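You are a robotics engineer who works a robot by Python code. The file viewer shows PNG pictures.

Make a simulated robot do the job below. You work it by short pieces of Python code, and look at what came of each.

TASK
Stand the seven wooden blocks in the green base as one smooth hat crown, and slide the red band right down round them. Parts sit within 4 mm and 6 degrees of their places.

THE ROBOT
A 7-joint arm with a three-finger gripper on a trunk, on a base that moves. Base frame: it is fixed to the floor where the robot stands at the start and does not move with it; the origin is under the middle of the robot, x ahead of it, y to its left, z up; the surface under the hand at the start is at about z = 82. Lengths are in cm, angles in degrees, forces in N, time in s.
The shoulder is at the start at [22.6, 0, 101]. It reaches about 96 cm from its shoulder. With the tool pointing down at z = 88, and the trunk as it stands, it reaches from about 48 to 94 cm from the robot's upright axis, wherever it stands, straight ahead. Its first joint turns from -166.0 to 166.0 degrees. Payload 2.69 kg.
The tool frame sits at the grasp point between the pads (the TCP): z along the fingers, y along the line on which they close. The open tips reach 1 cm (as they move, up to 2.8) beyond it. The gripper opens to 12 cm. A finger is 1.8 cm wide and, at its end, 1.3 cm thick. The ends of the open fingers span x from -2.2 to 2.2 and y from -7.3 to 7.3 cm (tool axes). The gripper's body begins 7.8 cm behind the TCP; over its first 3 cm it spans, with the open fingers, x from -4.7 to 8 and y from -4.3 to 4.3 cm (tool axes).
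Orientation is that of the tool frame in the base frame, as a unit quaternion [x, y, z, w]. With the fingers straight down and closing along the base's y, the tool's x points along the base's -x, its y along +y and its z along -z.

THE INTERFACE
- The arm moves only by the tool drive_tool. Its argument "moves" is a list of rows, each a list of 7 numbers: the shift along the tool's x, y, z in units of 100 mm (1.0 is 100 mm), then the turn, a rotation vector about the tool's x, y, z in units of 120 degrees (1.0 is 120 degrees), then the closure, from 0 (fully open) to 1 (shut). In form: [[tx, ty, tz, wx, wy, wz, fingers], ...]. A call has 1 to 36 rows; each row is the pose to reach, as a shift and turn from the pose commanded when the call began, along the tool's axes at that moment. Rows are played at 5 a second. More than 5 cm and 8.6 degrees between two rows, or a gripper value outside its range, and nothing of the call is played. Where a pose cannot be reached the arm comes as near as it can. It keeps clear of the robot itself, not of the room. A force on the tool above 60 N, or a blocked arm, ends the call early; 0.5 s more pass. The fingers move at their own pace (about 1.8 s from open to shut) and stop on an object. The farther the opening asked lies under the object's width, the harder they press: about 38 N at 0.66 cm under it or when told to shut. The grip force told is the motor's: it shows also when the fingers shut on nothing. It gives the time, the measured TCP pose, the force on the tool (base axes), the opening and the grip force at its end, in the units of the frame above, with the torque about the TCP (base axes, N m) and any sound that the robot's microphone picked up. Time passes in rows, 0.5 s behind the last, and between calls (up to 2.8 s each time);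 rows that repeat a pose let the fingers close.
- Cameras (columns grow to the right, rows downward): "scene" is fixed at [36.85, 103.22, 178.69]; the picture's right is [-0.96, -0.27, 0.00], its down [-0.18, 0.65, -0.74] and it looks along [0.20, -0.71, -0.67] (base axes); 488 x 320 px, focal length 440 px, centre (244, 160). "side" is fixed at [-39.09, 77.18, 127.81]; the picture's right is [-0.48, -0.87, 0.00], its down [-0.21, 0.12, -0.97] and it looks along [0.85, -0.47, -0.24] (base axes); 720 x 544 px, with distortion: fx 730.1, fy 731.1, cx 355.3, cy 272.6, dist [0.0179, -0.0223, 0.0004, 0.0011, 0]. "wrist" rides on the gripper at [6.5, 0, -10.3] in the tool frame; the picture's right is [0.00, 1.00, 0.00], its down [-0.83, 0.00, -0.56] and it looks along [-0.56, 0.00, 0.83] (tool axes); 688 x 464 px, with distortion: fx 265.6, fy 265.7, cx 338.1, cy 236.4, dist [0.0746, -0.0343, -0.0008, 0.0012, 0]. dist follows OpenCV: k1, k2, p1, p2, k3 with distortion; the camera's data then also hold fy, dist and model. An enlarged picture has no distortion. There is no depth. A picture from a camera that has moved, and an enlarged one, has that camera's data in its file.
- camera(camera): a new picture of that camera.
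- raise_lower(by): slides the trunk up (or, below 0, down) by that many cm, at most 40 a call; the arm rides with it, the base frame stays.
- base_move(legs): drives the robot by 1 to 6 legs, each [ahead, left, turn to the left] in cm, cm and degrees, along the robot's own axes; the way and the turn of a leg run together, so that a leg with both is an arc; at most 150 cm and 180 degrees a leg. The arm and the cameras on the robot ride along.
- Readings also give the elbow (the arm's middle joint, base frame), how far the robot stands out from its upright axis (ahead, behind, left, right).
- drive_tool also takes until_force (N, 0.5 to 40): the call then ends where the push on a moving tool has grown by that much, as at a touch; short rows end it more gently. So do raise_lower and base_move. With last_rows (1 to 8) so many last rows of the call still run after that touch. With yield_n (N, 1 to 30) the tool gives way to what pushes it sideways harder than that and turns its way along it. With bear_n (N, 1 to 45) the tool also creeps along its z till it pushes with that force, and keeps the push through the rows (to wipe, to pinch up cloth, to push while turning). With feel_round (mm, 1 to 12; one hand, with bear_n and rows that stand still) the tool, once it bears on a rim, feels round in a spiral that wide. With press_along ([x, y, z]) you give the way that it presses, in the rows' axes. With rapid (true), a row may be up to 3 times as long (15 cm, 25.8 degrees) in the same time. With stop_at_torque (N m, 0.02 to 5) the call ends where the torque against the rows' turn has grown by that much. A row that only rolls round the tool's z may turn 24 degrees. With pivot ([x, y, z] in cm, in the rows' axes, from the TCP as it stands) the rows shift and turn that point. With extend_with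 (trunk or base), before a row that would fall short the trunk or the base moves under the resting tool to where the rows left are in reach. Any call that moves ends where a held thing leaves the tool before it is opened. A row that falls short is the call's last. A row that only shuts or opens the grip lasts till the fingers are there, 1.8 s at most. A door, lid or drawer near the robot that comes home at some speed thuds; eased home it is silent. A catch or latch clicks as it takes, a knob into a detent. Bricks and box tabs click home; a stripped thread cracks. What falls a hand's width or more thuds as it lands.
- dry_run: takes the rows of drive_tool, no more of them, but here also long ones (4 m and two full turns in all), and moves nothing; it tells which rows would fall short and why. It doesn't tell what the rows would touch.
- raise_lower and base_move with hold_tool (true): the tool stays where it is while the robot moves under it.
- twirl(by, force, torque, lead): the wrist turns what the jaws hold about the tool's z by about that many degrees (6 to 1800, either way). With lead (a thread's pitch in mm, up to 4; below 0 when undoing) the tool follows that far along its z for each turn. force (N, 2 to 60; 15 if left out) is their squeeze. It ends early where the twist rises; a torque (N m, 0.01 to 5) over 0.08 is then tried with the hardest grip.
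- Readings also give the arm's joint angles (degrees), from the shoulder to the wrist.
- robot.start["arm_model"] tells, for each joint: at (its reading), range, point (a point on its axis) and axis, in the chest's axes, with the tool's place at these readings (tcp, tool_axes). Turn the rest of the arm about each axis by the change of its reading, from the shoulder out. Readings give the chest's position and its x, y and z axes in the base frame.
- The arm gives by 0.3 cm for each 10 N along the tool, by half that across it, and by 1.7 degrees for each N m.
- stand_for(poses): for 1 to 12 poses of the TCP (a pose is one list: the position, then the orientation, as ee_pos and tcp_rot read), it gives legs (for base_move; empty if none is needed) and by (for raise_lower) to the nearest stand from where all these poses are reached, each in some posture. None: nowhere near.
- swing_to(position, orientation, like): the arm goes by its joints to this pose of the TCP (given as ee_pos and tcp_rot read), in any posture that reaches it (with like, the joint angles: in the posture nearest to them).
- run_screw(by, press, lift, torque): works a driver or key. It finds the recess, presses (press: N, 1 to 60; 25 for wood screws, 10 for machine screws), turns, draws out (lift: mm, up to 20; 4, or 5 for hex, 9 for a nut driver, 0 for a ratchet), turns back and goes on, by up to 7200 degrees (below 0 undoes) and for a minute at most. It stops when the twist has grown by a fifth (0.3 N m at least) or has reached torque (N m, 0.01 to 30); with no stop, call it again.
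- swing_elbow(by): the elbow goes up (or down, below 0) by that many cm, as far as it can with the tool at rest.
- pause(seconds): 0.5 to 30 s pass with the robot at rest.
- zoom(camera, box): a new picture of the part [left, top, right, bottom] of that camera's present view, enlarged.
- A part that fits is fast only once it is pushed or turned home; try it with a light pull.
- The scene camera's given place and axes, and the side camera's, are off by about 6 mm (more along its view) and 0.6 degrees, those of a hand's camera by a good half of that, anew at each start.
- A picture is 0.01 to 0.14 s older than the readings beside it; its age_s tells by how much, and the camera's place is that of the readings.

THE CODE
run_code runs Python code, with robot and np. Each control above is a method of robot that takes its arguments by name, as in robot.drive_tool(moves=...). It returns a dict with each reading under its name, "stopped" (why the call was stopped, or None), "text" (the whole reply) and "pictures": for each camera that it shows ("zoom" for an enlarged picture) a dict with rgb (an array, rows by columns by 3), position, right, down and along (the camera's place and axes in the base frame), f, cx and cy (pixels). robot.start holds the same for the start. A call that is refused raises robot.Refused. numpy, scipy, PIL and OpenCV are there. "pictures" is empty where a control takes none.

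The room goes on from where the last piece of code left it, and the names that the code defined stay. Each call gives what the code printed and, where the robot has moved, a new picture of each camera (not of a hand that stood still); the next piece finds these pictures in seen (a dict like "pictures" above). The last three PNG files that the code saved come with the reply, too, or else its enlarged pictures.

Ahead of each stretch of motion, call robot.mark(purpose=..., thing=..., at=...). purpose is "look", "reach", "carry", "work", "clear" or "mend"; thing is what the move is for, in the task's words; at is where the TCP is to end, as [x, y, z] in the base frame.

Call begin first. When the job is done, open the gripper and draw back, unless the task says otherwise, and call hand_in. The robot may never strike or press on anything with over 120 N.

Request:
begin()

```text
The code runs in /workdir/runs/start0.
time: 0.0
ee_pos: [40.04, 29.46, 104.65]
tcp_rot: [0.001, 1.0, 0.0, 0.0]
ft_force: [-0.1, -0.7, 1.7]
wrist_torque: [-0.04, 0.02, 0.04]
gripper_width: 12.0
gripper_force: 0.0
joint angles: [4.0, 107.5, -55.2, 116.9, -56.7, 110.4, -55.4]
elbow: [56.23, 0.57, 113.82]
trunk travel left (down, up): [-58.7, 2.6]
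robot x, y, heading: [0.24, -0.02, -0.1]
stands out: [64.0, 30.6, 37.6, 30.6]
chest position: [12.52, -0.0, 101.06]
chest axes: [[1.0, 0.0, 0.0], [0.0, 1.0, 0.0], [0.0, 0.0, 1.0]]
at 0 s; pictures: scene, wrist, side
```

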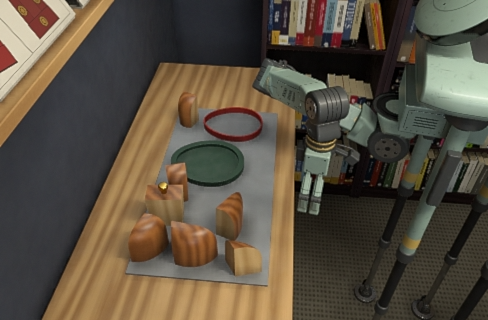

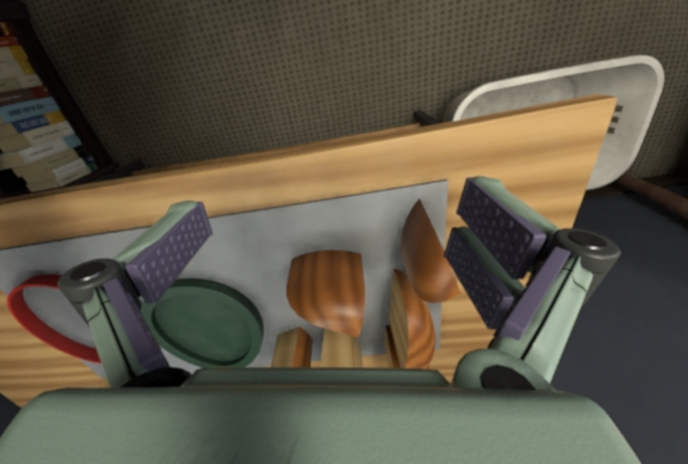

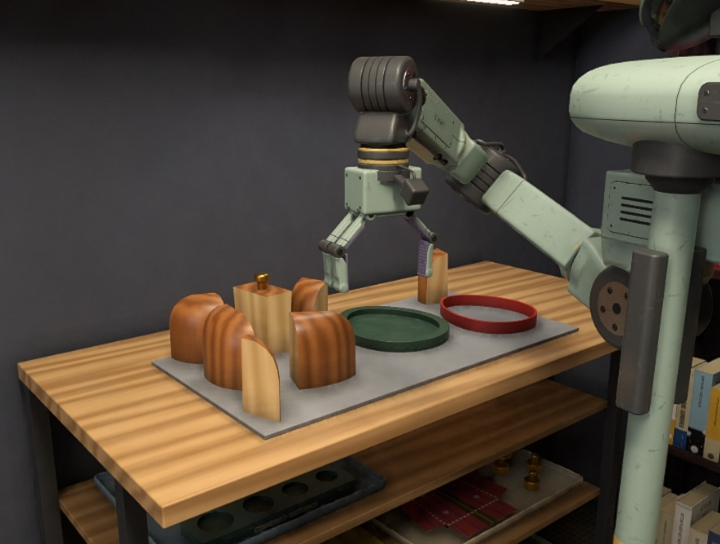

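```python
import numpy as np, cv2
from PIL import Image
print(robot.start.keys())
print(robot.start['arm_model'])
for k,v in robot.start['pictures'].items():
    print(k,{a:(b if a!='rgb' else b.shape) for a,b in v.items()})
z1=robot.zoom(camera='scene',box=[115,150,275,290])
z2=robot.zoom(camera='side',box=[150,250,380,440])
z3=robot.zoom(camera='scene',box=[155,80,285,200])
print(z1['text'])
print({a:(b if a!='rgb' else b.shape) for a,b in z1['pictures']['zoom'].items()})
```

```text
dict_keys(['stopped', 'text', 'time', 'ee_pos', 'tcp_rot', 'ft_force', 'wrist_torque', 'gripper_width', 'gripper_force', 'joint angles', 'elbow', 'trunk travel left (down, up)', 'robot x, y, heading', 'stands out', 'chest position', 'chest axes', 'pictures', 'arm_model'])
{'at': [3.95, 107.52, -55.25, 116.91, -56.72, 110.37, -55.37], 'range': [[-164.0, 164.0], [-66.0, 124.0], [-147.0, 147.0], [2.0, 147.0], [-164.0, 164.0], [-115.0, 115.0], [-172.0, 172.0]], 'point': [[10.0, 0.0, 10.0], [10.0, 0.0, 0.0], [20.27, -0.71, 3.25], [43.84, 0.57, 12.76], [40.52, 10.57, 18.59], [27.47, 29.45, 27.12], [27.47, 29.46, 20.12]], 'axis': [[0.0, 0.0, -1.0], [-0.0689, -0.9976, 0.0], [0.9513, -0.0657, 0.3011], [-0.2861, -0.5517, 0.7835], [-0.5328, 0.7712, 0.3485], [-0.8228, -0.5683, -0.0002], [-0.0001, 0.0005, -1.0]], 'slides': [False, False, False, False, False, False, False], 'tcp': [27.47, 29.46, 3.58], 'tool_axes': [[-1.0, -0.0001, 0.0001], [-0.0001, 1.0, 0.0005], [-0.0001, 0.0005, -1.0]]}
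scene {'position': array([ 36.85, 103.22, 178.69]), 'right': array([-0.9634, -0.2682,  0.    ]), 'down': array([-0.1801,  0.6471, -0.7409]), 'along': array([ 0.1987, -0.7137, -0.6717]), 'f': 439.6, 'cx': 244.0, 'cy': 160.0, 'age_s': 0.029, 'rgb': (320, 488, 3)}
wrist {'position': array([ 33.55,  29.59, 114.89]), 'right': array([-5.2e-03,  1.0e+00, -4.0e-04]), 'down': array([0.8316, 0.0046, 0.5554]), 'along': array([ 0.5554,  0.0026, -0.8316]), 'f': 265.6, 'cx': 338.1, 'cy': 236.4, 'fy': 265.7, 'dist': array([ 0.0746, -0.0343, -0.0008,  0.0012,  0.    ]), 'model': 'radial', 'age_s': 0.043, 'rgb': (464, 688, 3)}
side {'position': array([-39.09,  77.18, 127.81]), 'right': array([-0.4848, -0.8746,  0.    ]), 'down': array([-0.2098,  0.1163, -0.9708]), 'along': array([ 0.8491, -0.4707, -0.2399]), 'f': 730.1, 'cx': 355.3, 'cy': 272.6, 'fy': 731.1, 'dist': array([ 0.0179, -0.0223,  0.0004,  0.0011,  0.    ]), 'model': 'radial', 'age_s': 0.023, 'rgb': (544, 720, 3)}
2.29 times; it has an f, cx and cy of its own
{'position': array([ 36.85, 103.22, 178.69]), 'right': array([-0.9634, -0.2682,  0.    ]), 'down': array([-0.1801,  0.6471, -0.7409]), 'along': array([ 0.1987, -0.7137, -0.6717]), 'f': 1004.8, 'cx': 356.0, 'cy': 22.9, 'age_s': 0.029, 'rgb': (320, 488, 3)}
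at 0 s; pictures: 002_zoom.png, 003_zoom.png, 004_zoom.png
```

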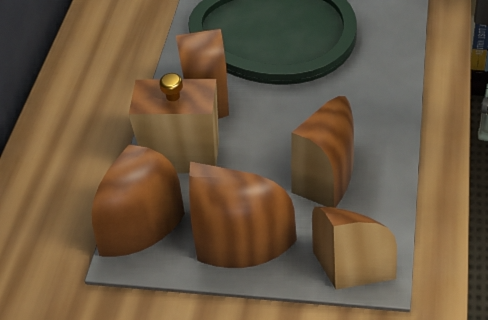

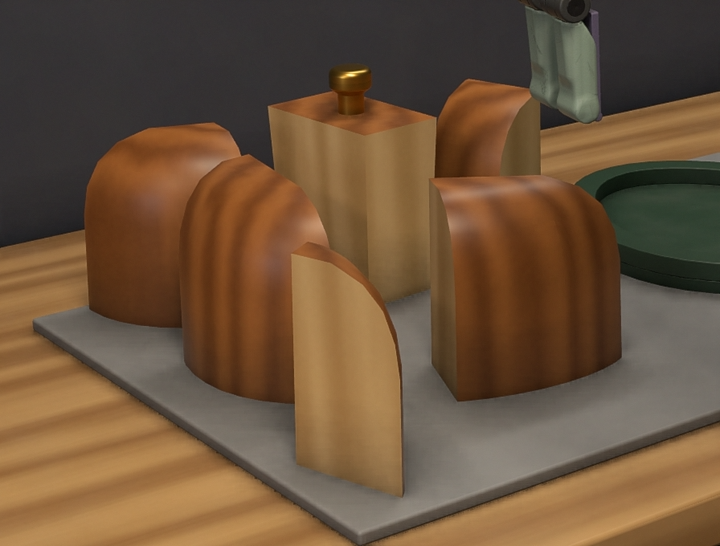

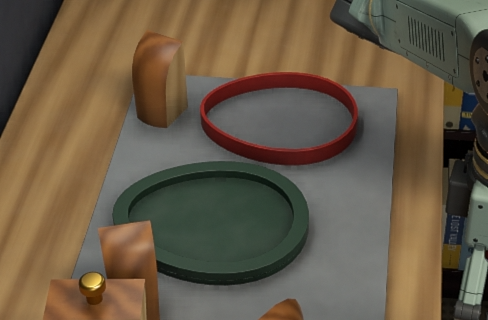

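```python
def mosaic(cam, box, S=6):
    # returns an undistorted picture at S times, with camera dict
    base=robot.camera(camera=cam)['pictures'][cam]
    H,W=base['rgb'].shape[:2]
    tw,th=W/S,H/S
    l,t,r,b=box
    f=base['f']*S
    cx=(base['cx']-l)*S; cy=(base['cy']-t)*S
    OW,OH=int((r-l)*S),int((b-t)*S)
    acc=np.zeros((OH,OW,3),np.float32); wt=np.zeros((OH,OW),np.float32)
    nx=int(np.ceil((r-l)/(tw*0.9))); ny=int(np.ceil((b-t)/(th*0.9)))
    xs=np.linspace(l,r-tw,nx) if (r-l)>tw else [(l+r-tw)/2]
    ys=np.linspace(t,b-th,ny) if (b-t)>th else [(t+b-th)/2]
    for x in xs:
        for y in ys:
            x=min(max(x,0),W-tw); y=min(max(y,0),H-th)
            z=robot.zoom(camera=cam,box=[float(x),float(y),float(x+tw),float(y+th)])['pictures']['zoom']
            s=f/z['f']
            M=np.array([[s,0,cx-s*z['cx']],[0,s,cy-s*z['cy']]])
            im=cv2.warpAffine(z['rgb'].astype(np.float32),M,(OW,OH),flags=cv2.INTER_LINEAR)
            m=np.zeros(z['rgb'].shape[:2],np.float32); m[2:-2,2:-2]=1
            w=(cv2.warpAffine(m,M,(OW,OH))>0.99).astype(np.float32)
            acc+=im*w[...,None]; wt+=w
    img=(acc/np.maximum(wt,1e-6)[...,None]).clip(0,255).astype(np.uint8)
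    return dict(rgb=img,position=np.array(z['position']),right=np.array(z['right']),down=np.array(z['down']),along=np.array(z['along']),f=f,cx=cx,cy=cy)
Msc=mosaic('scene',[115,80,295,295])
Msd=mosaic('side',[140,230,600,450],S=5)
Image.fromarray(Msc['rgb']).save('msc.png')
Image.fromarray(Msd['rgb'][:,:1200]).save('msd1.png')
Image.fromarray(Msd['rgb'][:800,900:]).save('msd2.png')
print(Msc['rgb'].shape,Msd['rgb'].shape)
```

```text
(1290, 1080, 3) (1100, 2300, 3)
at 0 s; pictures: msc.png, msd1.png, msd2.png
```

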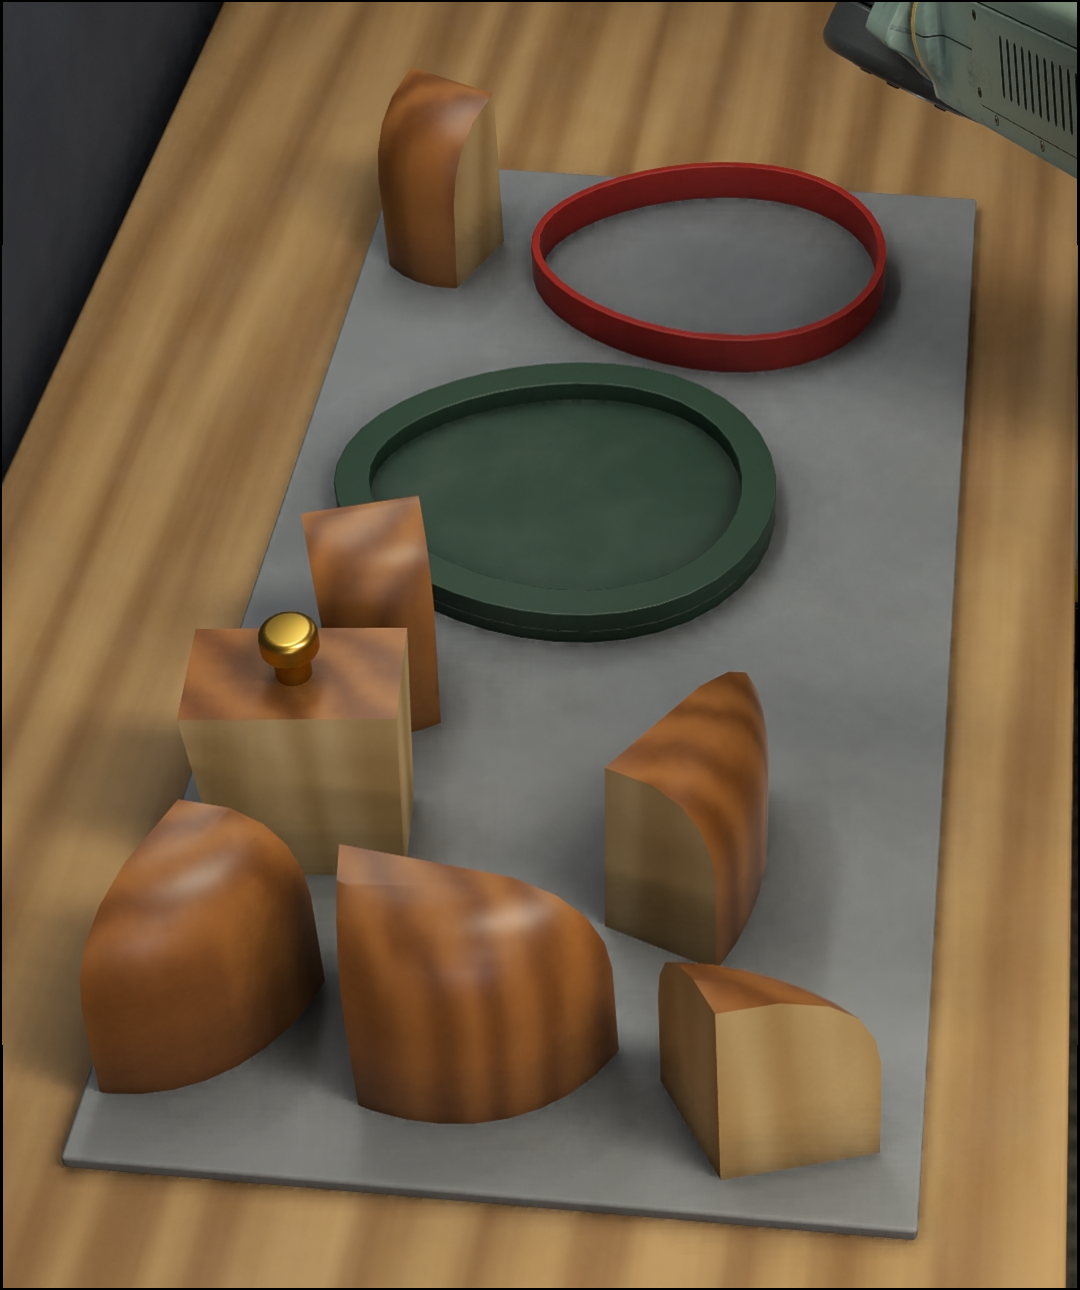

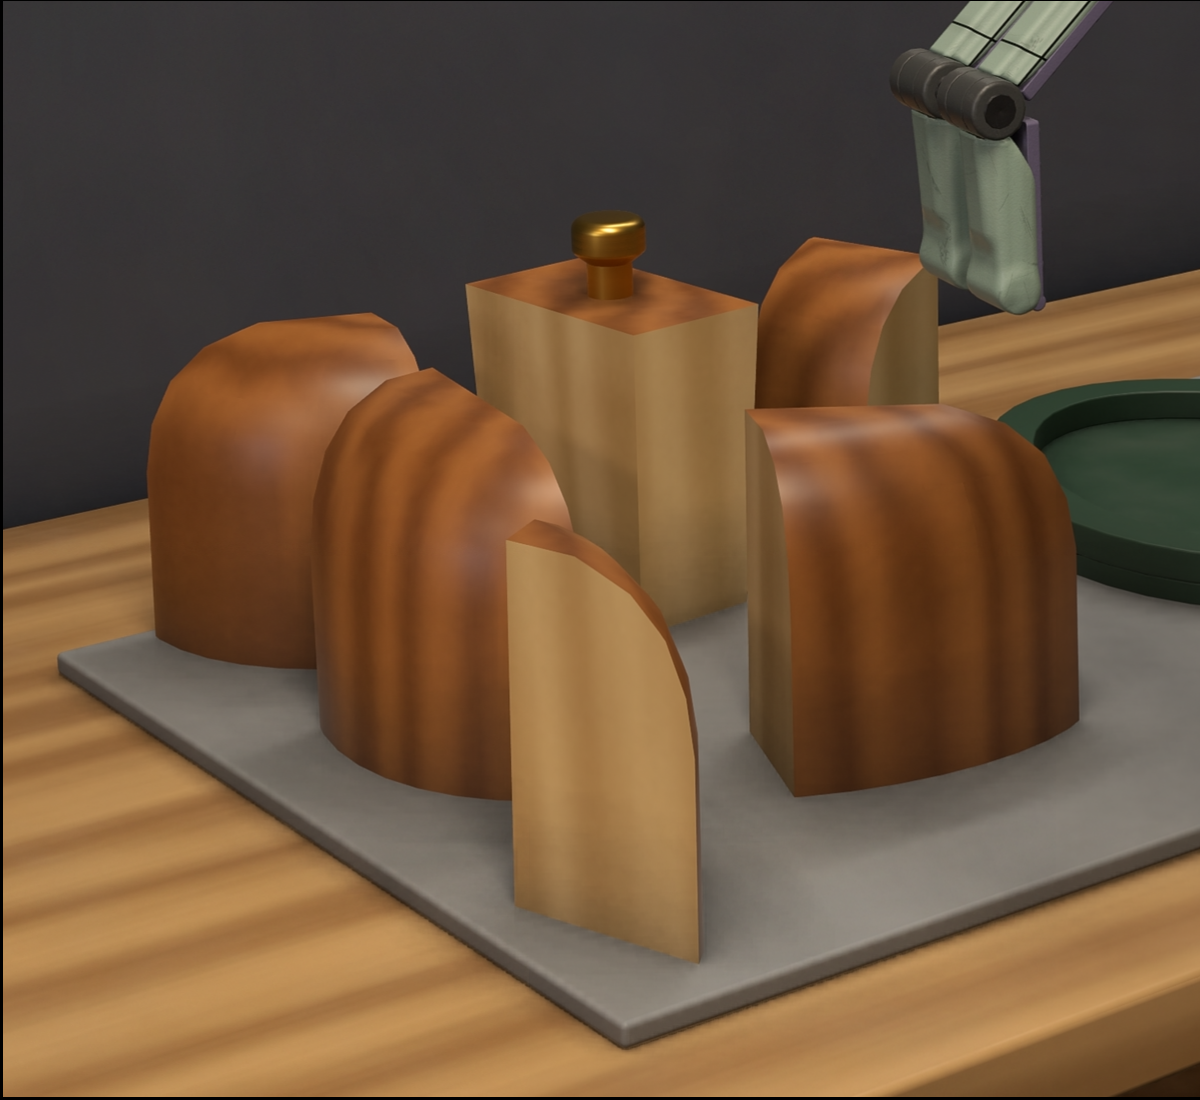

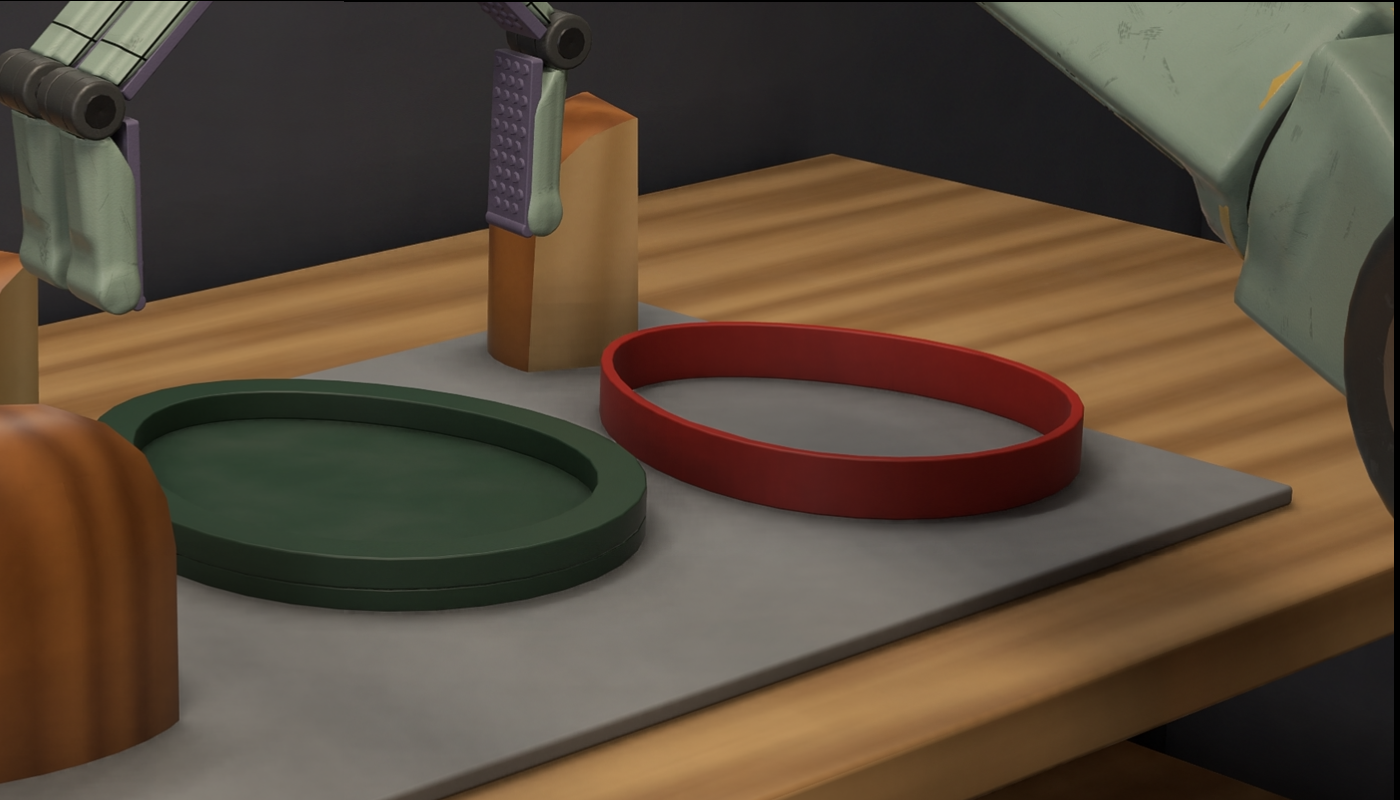

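```python
Mw0=mosaic('wrist',[0,160,480,390],S=4)
Image.fromarray(Mw0['rgb'][:,900:]).save('mw0a.png')
Image.fromarray(Mw0['rgb'][:,:1150]).save('mw0b.png')
Mg=mosaic('side',[300,130,470,310],S=5)
Image.fromarray(Mg['rgb']).save('mg.png')
print({k:v for k,v in Mw0.items() if k!='rgb'})
```

```text
{'position': array([ 33.55,  29.59, 114.89]), 'right': array([-5.2e-03,  1.0e+00, -4.0e-04]), 'down': array([0.8316, 0.0046, 0.5554]), 'along': array([ 0.5554,  0.0026, -0.8316]), 'f': 1062.4, 'cx': 1352.4, 'cy': 305.6}
at 0 s; pictures: mw0a.png, mw0b.png, mg.png
```

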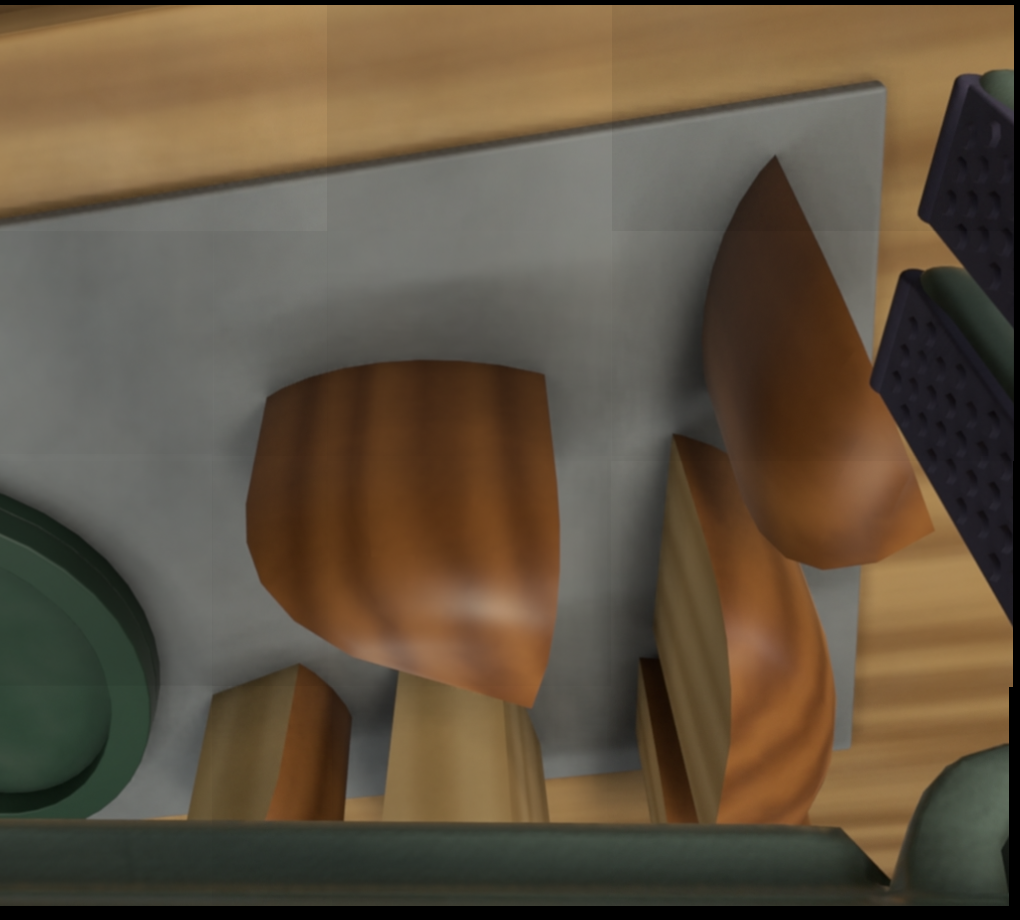

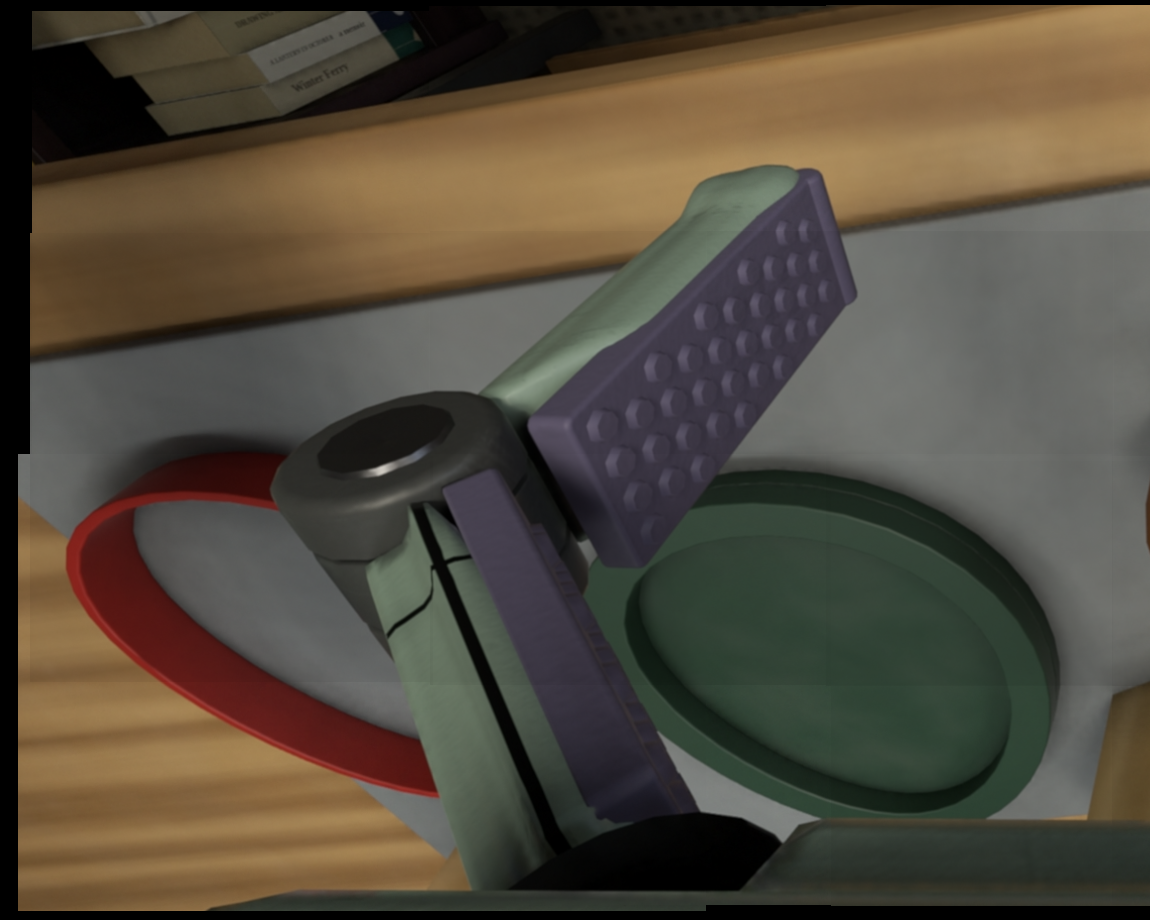

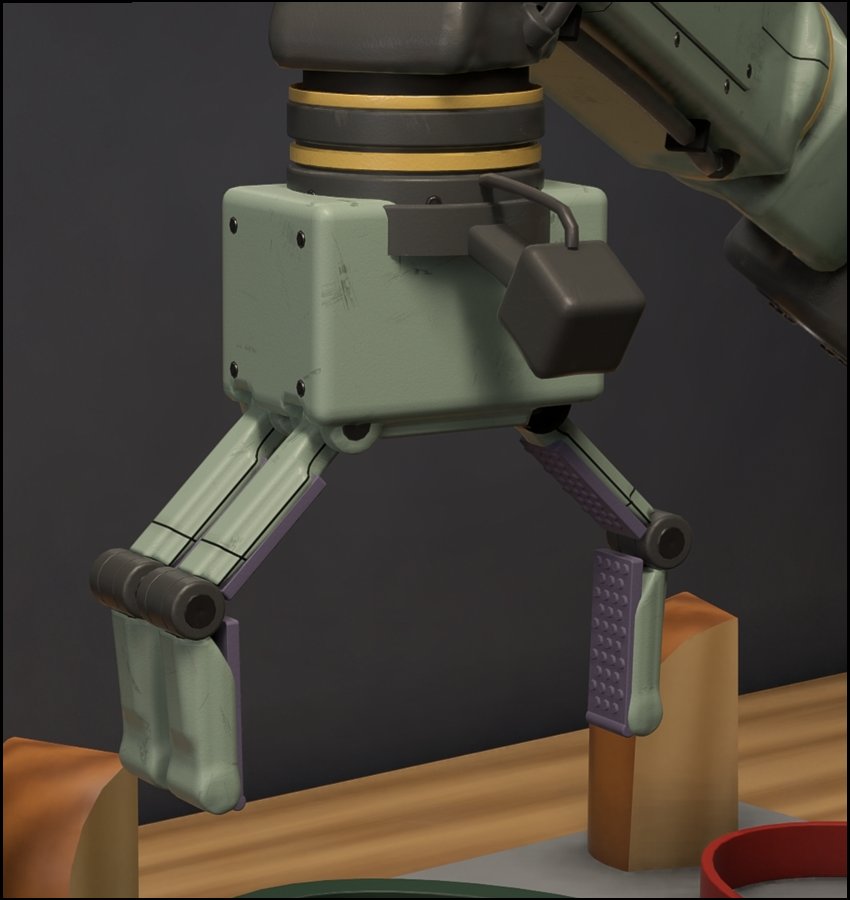

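```python
from scipy.optimize import least_squares
from scipy.spatial.transform import Rotation as Rot
def camR(c):
    R=np.array([c['right'],c['down'],c['along']],float)
    u,s,vt=np.linalg.svd(R); return u@vt
def proj(c,P):
    P=np.atleast_2d(P); q=(P-c['position'])@camR(c).T
    return np.c_[c['f']*q[:,0]/q[:,2]+c['cx'],c['f']*q[:,1]/q[:,2]+c['cy']]
def ray(c,uv):
    uv=np.atleast_2d(np.array(uv,float))
    d=np.c_[(uv[:,0]-c['cx'])/c['f'],(uv[:,1]-c['cy'])/c['f'],np.ones(len(uv))]@camR(c)
    return d/np.linalg.norm(d,axis=1)[:,None]
def onz(c,uv,z):
    d=ray(c,uv); t=(z-c['position'][2])/d[:,2]
    return c['position']+d*t[:,None]
def tri(obs):
    A=np.zeros((3,3));b=np.zeros(3)
    for c,uv in obs:
        d=ray(c,uv)[0]; M=np.eye(3)-np.outer(d,d); A+=M; b+=M@c['position']
    return np.linalg.solve(A,b)
def adj(c,p):
    # p: shift (cam axes, cm), rotvec (cam axes, deg)
    R=camR(c); c2=dict(c)
    c2['position']=np.array(c['position'])+R.T@p[:3]
    R2=Rot.from_rotvec(np.radians(p[3:6])).as_matrix().T@R
    c2['right'],c2['down'],c2['along']=R2
    return c2
pts={
'm1':((917,1232),(625,1028),(1784,87)),
'm2':((63,1158),(58,657),(1750,747)),
'm3':((976,200),(2191,487),None),
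'K1':((179,719),(466,284),None),'K2':((397,718),(634,335),None),'K3':((407,628),(758,304),None),
'Ct':((606,768),(746,409),(1432,709)),'Cb':((605,925),(750,733),None),'Co':((718,965),(795,797),(1445,375)),'Ctip':(None,(1079,720),(1167,398)),
'Ft':((716,1013),(507,540),(1834,530)),'Fb':((721,1179),(515,906),None),'Fo':((880,1151),(699,963),(1676,155)),
'Et':((340,845),(433,368),None),'Etip':((619,1048),None,(1573,434)),
'Dt':((179,800),(372,313),None),'Dtip':((99,1091),(156,636),None),'Do':((325,981),None,(1540,658)),
'Bt1':((302,514),(812,237),None),'Bo':((440,722),None,(1200,664)),
'At1':((491,94),(1538,118),None),'At2':((414,69),(1486,92),None),'Ao':((457,287),(1429,371),None),
}
cams0=[Msc,Msd,Mw0]
floor=['m1','m2','m3','Cb','Co','Ctip','Fb','Fo','Etip','Dtip','Do','Bo','Ao']
names=list(pts)
X0=np.array([tri([(c,uv) for c,uv in zip(cams0,pts[n]) if uv]) for n in names])
for n,x in zip(names,X0): print(n,x.round(2))
def res(v):
    cs=[adj(c,v[6*i:6*i+6]) for i,c in enumerate(cams0)]
    zf=v[18]; X=v[19:].reshape(-1,3); r=[]
    for n,x in zip(names,X):
        for c,uv in zip(cs,pts[n]):
            if uv: r+=list((proj(c,x)[0]-uv)/(3.0 if n[0]=='m' else 1.2))
        if n in floor: r.append((x[2]-zf)/0.02)
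    for i,s in enumerate([1,1,0.55]):
        r+=list(v[6*i:6*i+3]/(np.array([0.4,0.4,0.7])*s))+list(v[6*i+3:6*i+6]/(0.4*s))
    return np.array(r)
sol=least_squares(res,np.r_[np.zeros(18),82.5,X0.ravel()])
v=sol.x; print(v[:18].reshape(3,6).round(2),v[18],sol.cost)
P3=dict(zip(names,v[19:].reshape(-1,3)))
for n in names: print(n,P3[n].round(2))
Csc,Csd,Cw0=[adj(c,v[6*i:6*i+6]) for i,c in enumerate(cams0)]
cov=np.linalg.inv(sol.jac.T@sol.jac); print(np.sqrt(np.diag(cov))[:28].round(2))
```

```text
m1 [47.03 43.68 82.13]
m2 [82.78 50.18 82.23]
m3 [ 60.23 -28.07  82.23]
K1 [82.82 34.8  93.73]
K2 [73.72 32.07 93.66]
K3 [75.34 26.73 93.64]
Ct [63.94 32.28 93.49]
Cb [64.7  32.02 82.26]
Co [58.77 33.14 82.41]
Ctip [59.27 22.57 82.84]
Ft [55.73 43.34 93.46]
Fb [55.77 43.52 82.25]
Fo [49.39 40.48 82.34]
Et [73.37 39.39 93.62]
Etip [61.8  38.54 82.19]
Dt [80.87 38.98 93.66]
Dtip [82.92 46.69 82.41]
Do [75.71 38.64 82.2 ]
Bt1 [82.86 21.11 93.74]
Bo [76.48 22.35 82.02]
At1 [ 86.5  -15.05  93.62]
At2 [ 91.58 -15.95  93.78]
Ao [ 87.92 -10.69  82.51]
[[-0.06 -0.11 -0.42 -0.12  0.24 -0.17]
 [ 0.02  0.16  0.57 -0.14 -0.03  0.21]
 [ 0.01 -0.04 -0.11  0.02 -0.02 -0.06]] 82.27440970854535 12.610099645223805
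m1 [46.63 43.79 82.27]
m2 [82.34 50.26 82.27]
m3 [ 59.53 -27.35  82.27]
K1 [82.44 34.88 93.47]
K2 [73.3  32.18 93.44]
K3 [74.92 26.85 93.41]
Ct [63.61 32.36 93.42]
Cb [64.1  32.3  82.27]
Co [58.47 33.24 82.28]
Ctip [59.69 22.45 82.27]
Ft [55.43 43.39 93.38]
Fb [55.22 43.72 82.28]
Fo [49.08 40.57 82.28]
Et [72.97 39.47 93.41]
Etip [61.41 38.59 82.28]
Dt [80.49 39.04 93.42]
Dtip [82.43 46.81 82.28]
Do [75.29 38.71 82.28]
Bt1 [82.45 21.23 93.47]
Bo [75.91 22.54 82.27]
At1 [ 86.04 -14.82  93.31]
At2 [ 91.14 -15.73  93.44]
Ao [ 87.37 -10.36  82.28]
[0.32 0.28 0.52 0.13 0.18 0.15 0.27 0.26 0.49 0.08 0.16 0.09 0.2  0.2
 0.29 0.15 0.18 0.15 0.35 0.29 0.23 0.35 0.46 0.28 0.35 0.47 0.57 0.35]
at 0 s; pictures: none, as the robot has not moved
```

```python
def rect(c,z,x0,x1,y0,y1,s=30):
    # top view: up = +x, left = +y
    xs=np.arange(x1,x0,-1/s); ys=np.arange(y1,y0,-1/s)
    X,Y=np.meshgrid(xs,ys,indexing='ij')
    uv=proj(c,np.c_[X.ravel(),Y.ravel(),np.full(X.size,z)]).reshape(*X.shape,2).astype(np.float32)
    return cv2.remap(c['rgb'],uv[...,0],uv[...,1],cv2.INTER_LINEAR)
def gam(im,g=0.6): return (255*(im/255.)**g).astype(np.uint8)
a=[gam(rect(c,84.4,58,88,-26,20,s=20)) for c in (Csc,Csd,Cw0)]
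Image.fromarray(np.hstack(a)).save('rect.png')
def crop(c,box,s=2,g=1.0):
    l,t,r,b=box
    return gam(cv2.resize(c['rgb'][t:b,l:r],None,fx=s,fy=s,interpolation=cv2.INTER_CUBIC),g)
Image.fromarray(crop(Csc,(320,340,800,660),3,0.6)).save('c1.png')
Image.fromarray(crop(Csd,(980,360,1580,630),2.5,0.6)).save('c2.png')
```

```text
at 0 s; pictures: c1.png, c2.png
```

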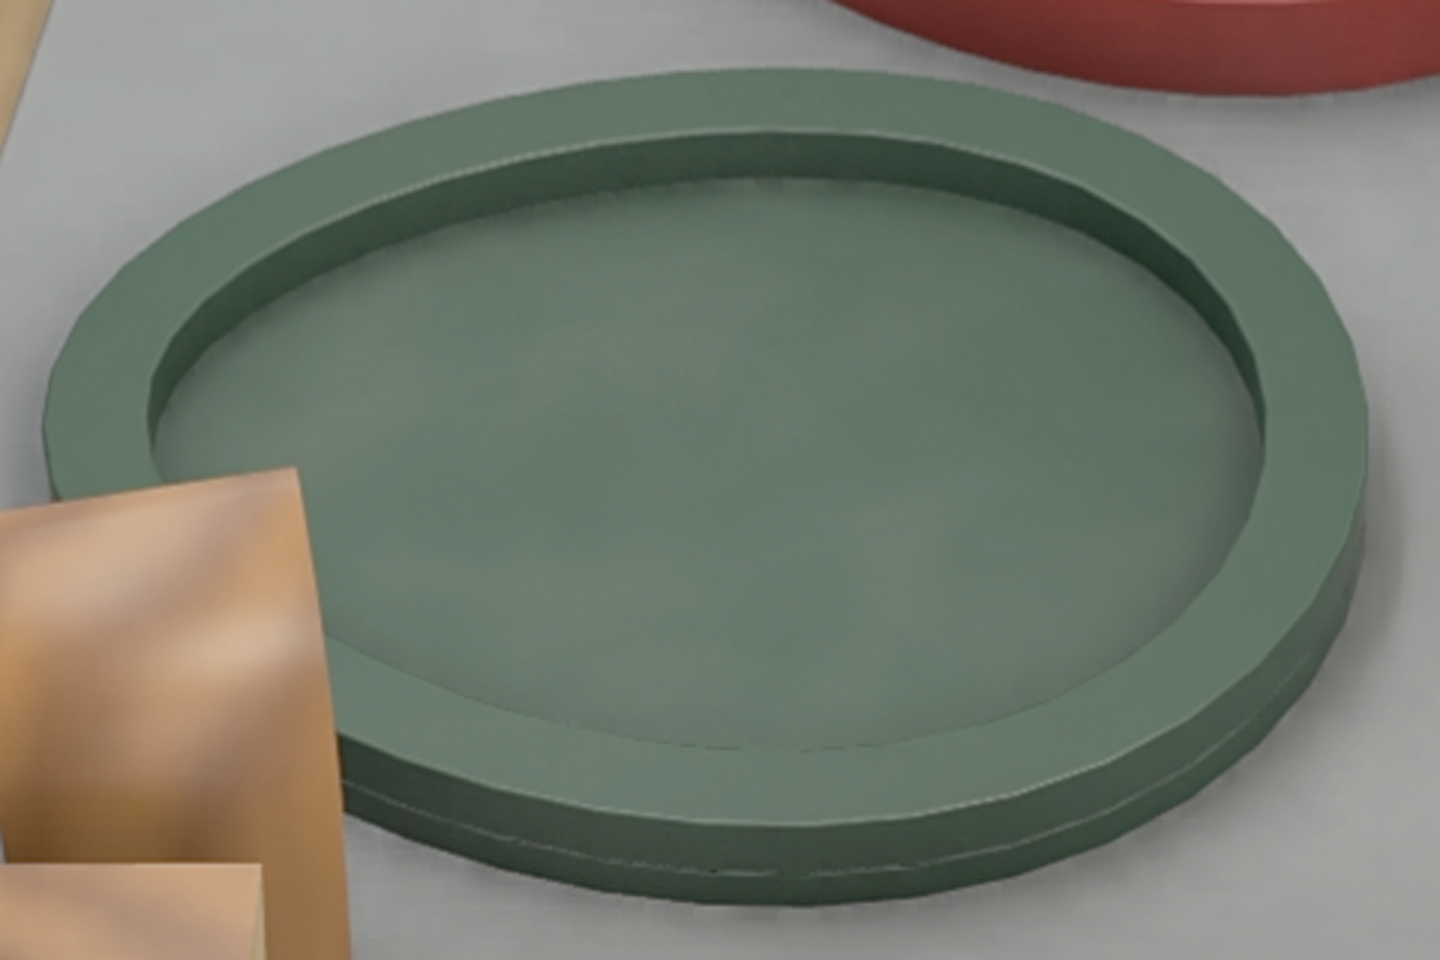

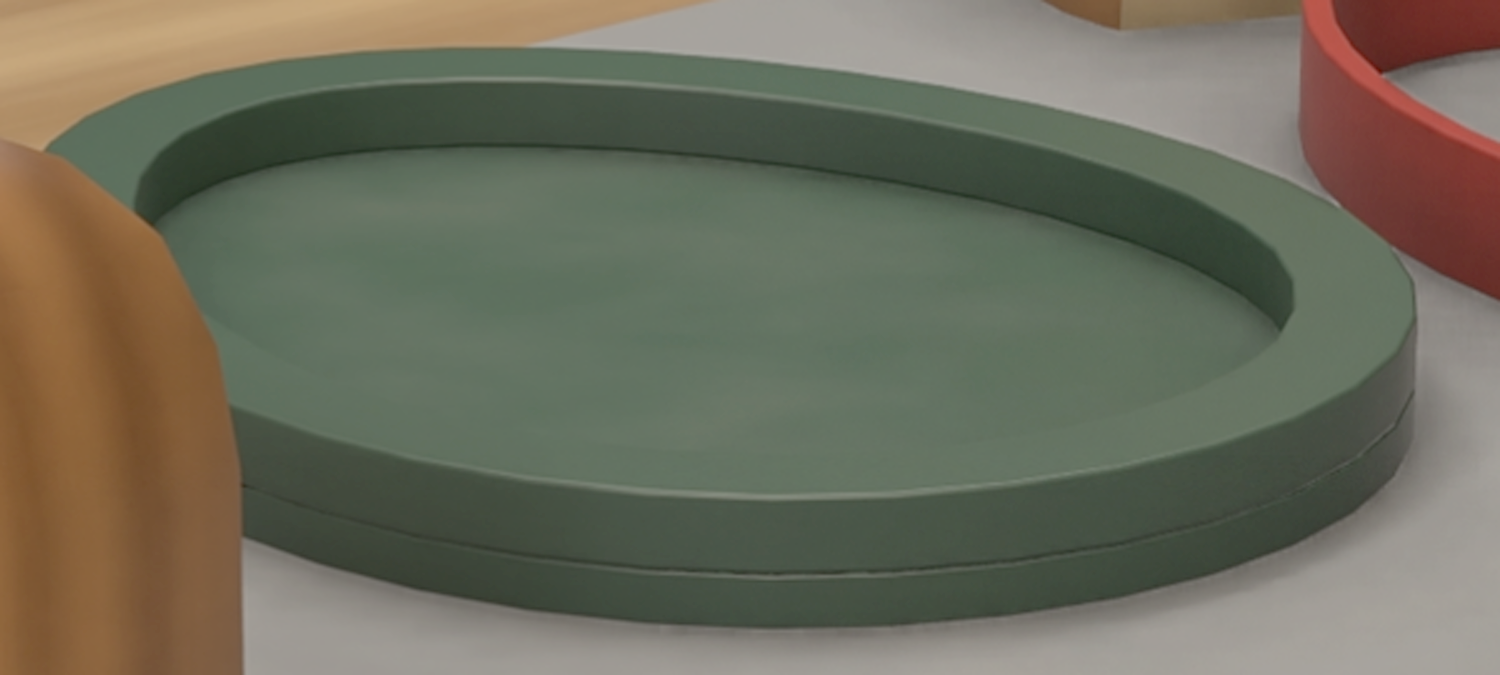

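View /workdir/runs/start0/rect.png

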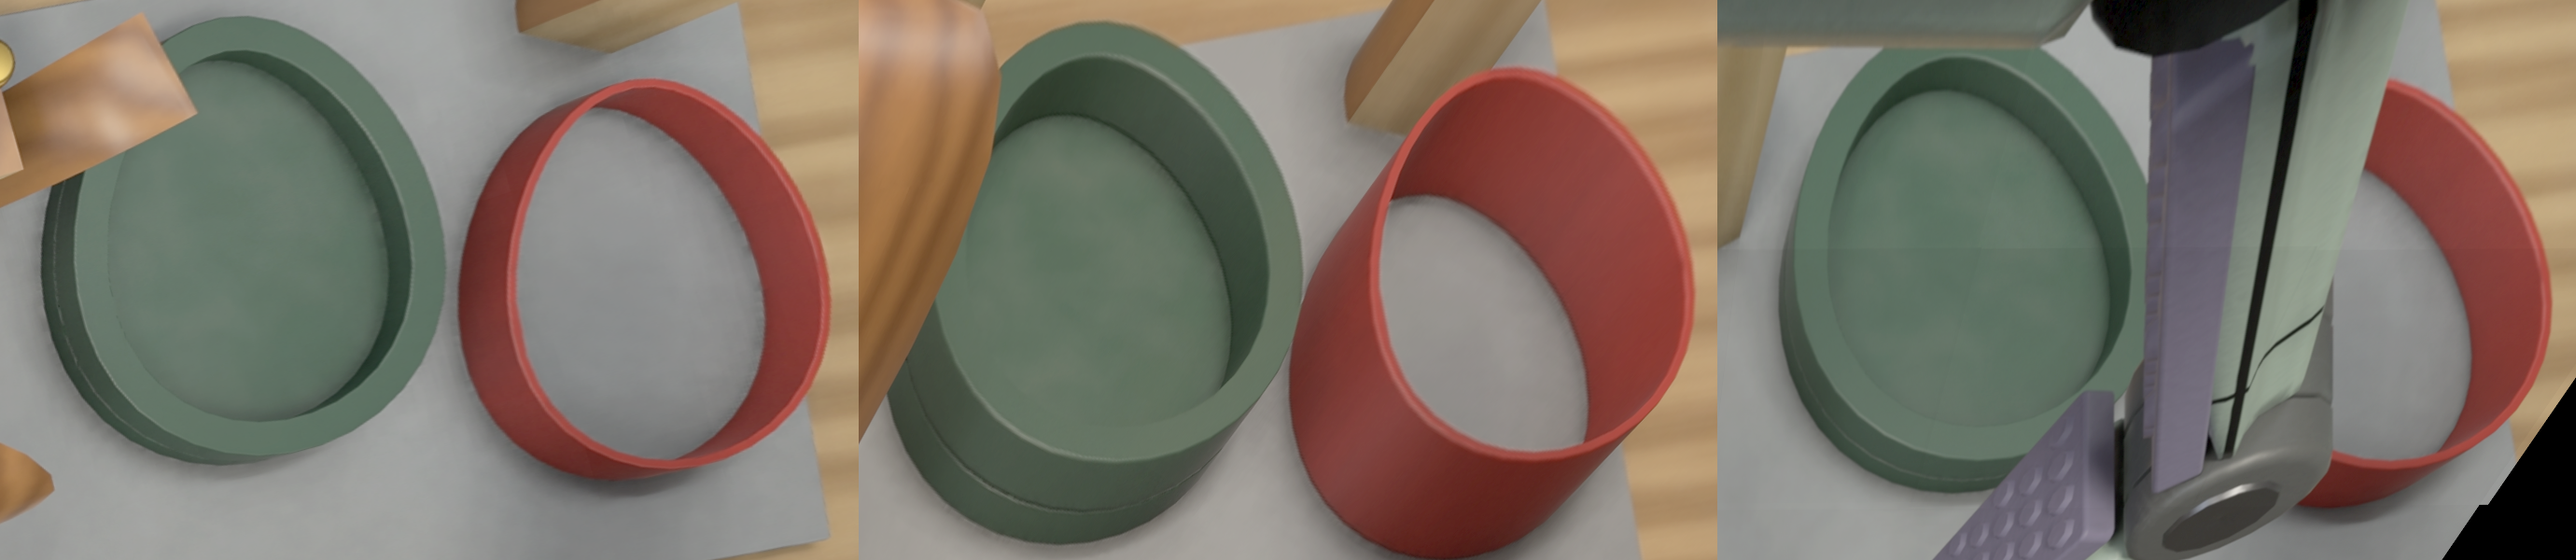

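```python
from scipy.ndimage import map_coordinates, gaussian_filter
def R2(a):
    a=np.radians(a); return np.array([[np.cos(a),-np.sin(a)],[np.sin(a),np.cos(a)]])
def egg(t,a,b,e): return np.c_[a*np.cos(t), b*np.sin(t)*(1-e*np.cos(t))]
def fimg(c):
    if 'fi' not in c or c.get('fi_id')!=id(c['rgb']):
        c['fi']=gaussian_filter(np.sqrt(c['rgb'].astype(np.float32)/255)*0+c['rgb'].astype(np.float32),(0.8,0.8,0)); c['fi_id']=id(c['rgb'])
    return c['fi']
def edge_search(c,uv,n,w,thr=2.0):
    im=fimg(c); s=np.arange(-w,w+0.01,0.5)
    tn=np.c_[-n[:,1],n[:,0]]
    prof=0
    for k in (-2,-1,0,1,2):
        X=uv[:,None,0]+n[:,None,0]*s+tn[:,None,0]*k; Y=uv[:,None,1]+n[:,None,1]*s+tn[:,None,1]*k
        prof=prof+np.stack([map_coordinates(im[...,ch],[Y,X],order=1,mode='nearest') for ch in range(3)],-1)/5
    g=np.linalg.norm(np.gradient(prof,0.5,axis=1),axis=2)
    i=g[:,1:-1].argmax(1)+1; r=np.arange(len(uv))
    g0,g1,g2=g[r,i-1],g[r,i],g[r,i+1]
    off=np.clip(0.5*(g0-g2)/(g0-2*g1+g2-1e-9),-1,1)
    d=s[i]+off*0.5
    H,W=im.shape[:2]
    ok=(g1>thr)&(i>1)&(i<len(s)-2)&(uv[:,0]>12)&(uv[:,0]<W-12)&(uv[:,1]>12)&(uv[:,1]<H-12)
    return uv+n*d[:,None],ok,g1
def nrm2(uv,uv2):
    t=uv2-uv; t/=np.linalg.norm(t,axis=1)[:,None]+1e-12; return np.c_[-t[:,1],t[:,0]]
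def polymask(c,polys):
    m=np.zeros(c['rgb'].shape[:2],np.uint8)
    for p in polys: cv2.fillPoly(m,[np.array(p,np.int32)],1)
    return m
def inmask(m,uv):
    H,W=m.shape; u=np.round(uv).astype(int)
    ins=(u[:,0]>=0)&(u[:,0]<W)&(u[:,1]>=0)&(u[:,1]<H)
    r=np.ones(len(uv),bool); r[ins]=m[u[ins,1],u[ins,0]]>0; return r
occ=[polymask(Csc,[[(292,505),(427,486),(450,730),(320,730)]]),
     polymask(Csd,[[(740,395),(960,395),(1010,412),(1060,455),(1090,540),(1090,730),(740,730)]]),
     polymask(Cw0,[[(260,480),(300,420),(700,160),(830,160),(870,300),(650,575),(600,580),(710,810),(1900,805),(1900,920),(440,920),(430,800),(370,640)],[(0,0),(35,0),(35,920),(0,920)]])]
T=np.radians(np.arange(0,360,2.5)+1.25)
def ringcurve(p,kind,t):
    x,y,yaw,ai,bi,ei,ao,bo,eo,z0,zi,zt=p
    a,b,e=(ai,bi,ei) if kind[0]=='i' else (ao,bo,eo)
    z={'it':zt,'ot':zt,'ib':zi,'ob':z0}[kind]
    q=egg(t,a,b,e)@R2(yaw).T+[x,y]
    return np.c_[q,np.full(len(t),z)]
def ring_obs(p,c,m,w,band=False):
    out=[]
    for kind in ('it','ot','ib','ob'):
        P=ringcurve(p,kind,T); P2=ringcurve(p,kind,T+0.01)
        tg=(P2-P)[:,:2]; no=np.c_[tg[:,1],-tg[:,0]]; no/=np.linalg.norm(no,axis=1)[:,None]
        vd=(c['position']-P); vd/=np.linalg.norm(vd,axis=1)[:,None]
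        fac=(no*vd[:,:2]).sum(1)
        vis={'it':fac<-0.15,'ib':fac<-0.3,'ob':fac>0.15,'ot':np.abs(fac)>0.12}[kind]
        if band:
            vis={'it':fac>0.3,'ib':fac<-0.3,'ob':fac>0.15,'ot':fac<-0.1}[kind]
        uv=proj(c,P); n=nrm2(uv,proj(c,P2))
        if m is not None: vis&=~inmask(m,uv)
        e,ok,g=edge_search(c,uv,n,w,1.5); ok&=vis
        out.append((kind,T[ok],e[ok],n[ok]))
    return out
def ring_res(p,c,obs):
    return np.concatenate([((proj(c,ringcurve(p,k,t))-e)*n).sum(1) if len(t) else [] for k,t,e,n in obs])
pb=np.array([75.3,6.1,8,10,8,0.12,11.8,9.8,0.12,82.27,83.07,84.27])
pr=np.array([73.2,-15.4,7,10,8,0.12,10.4,8.4,0.12,82.27,82.27,84.47])
Cs=[Csc,Csd,Cw0]
def fitring(p,band,Cs,occ,ws=(8,5,3,3)):
    for w in ws:
        obs=[ring_obs(p,c,m,w,band) for c,m in zip(Cs,occ)]
        s=least_squares(lambda q:np.concatenate([ring_res(q,c,o) for c,o in zip(Cs,obs)]),p,loss='soft_l1',f_scale=0.7)
        p=s.x
    print(p.round(3),[ (np.median(np.abs(ring_res(p,c,o))).round(2),len(ring_res(p,c,o))) for c,o in zip(Cs,obs)])
    return p
pb=fitring(pb,False,Cs,occ); pr=fitring(pr,True,Cs,occ)
def draw(c,curves,box=None,s=2,g=0.7,col=(0,255,255)):
    if box is None: box=(0,0,c['rgb'].shape[1],c['rgb'].shape[0])
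    im=crop(c,box,s,g).copy()
    for P in curves:
        if len(P)<1: continue
        if (((P-c['position'])@np.array(c['along']))<1).any(): continue
        uv=(proj(c,P)-box[:2]+0.5)*s-0.5
        cv2.polylines(im,[np.round(uv*16).astype(np.int32)],False,col,1,cv2.LINE_AA,4)
    return im
tt=np.linspace(0,2*np.pi,145)
cur=[ringcurve(p,k,tt) for p in (pb,pr) for k in ('it','ot','ib','ob')]
Image.fromarray(draw(Csc,cur,(320,140,900,660),2.5)).save('c1.png')
Image.fromarray(draw(Cw0,cur,(40,420,1100,850),1.5)).save('c2.png')
```

```text
[75.495  6.14   8.303  9.944  8.011  0.168 11.862  9.837  0.13  82.278
 83.102 84.244] [(np.float64(0.38), 282), (np.float64(0.3), 274), (np.float64(0.8), 214)]
[ 73.3   -15.331  10.229  10.106   8.081   0.155  10.456   8.459   0.145
  82.245  82.262  84.663] [(np.float64(0.3), 247), (np.float64(0.16), 241), (np.float64(0.66), 103)]
at 0 s; pictures: c1.png, c2.png
```

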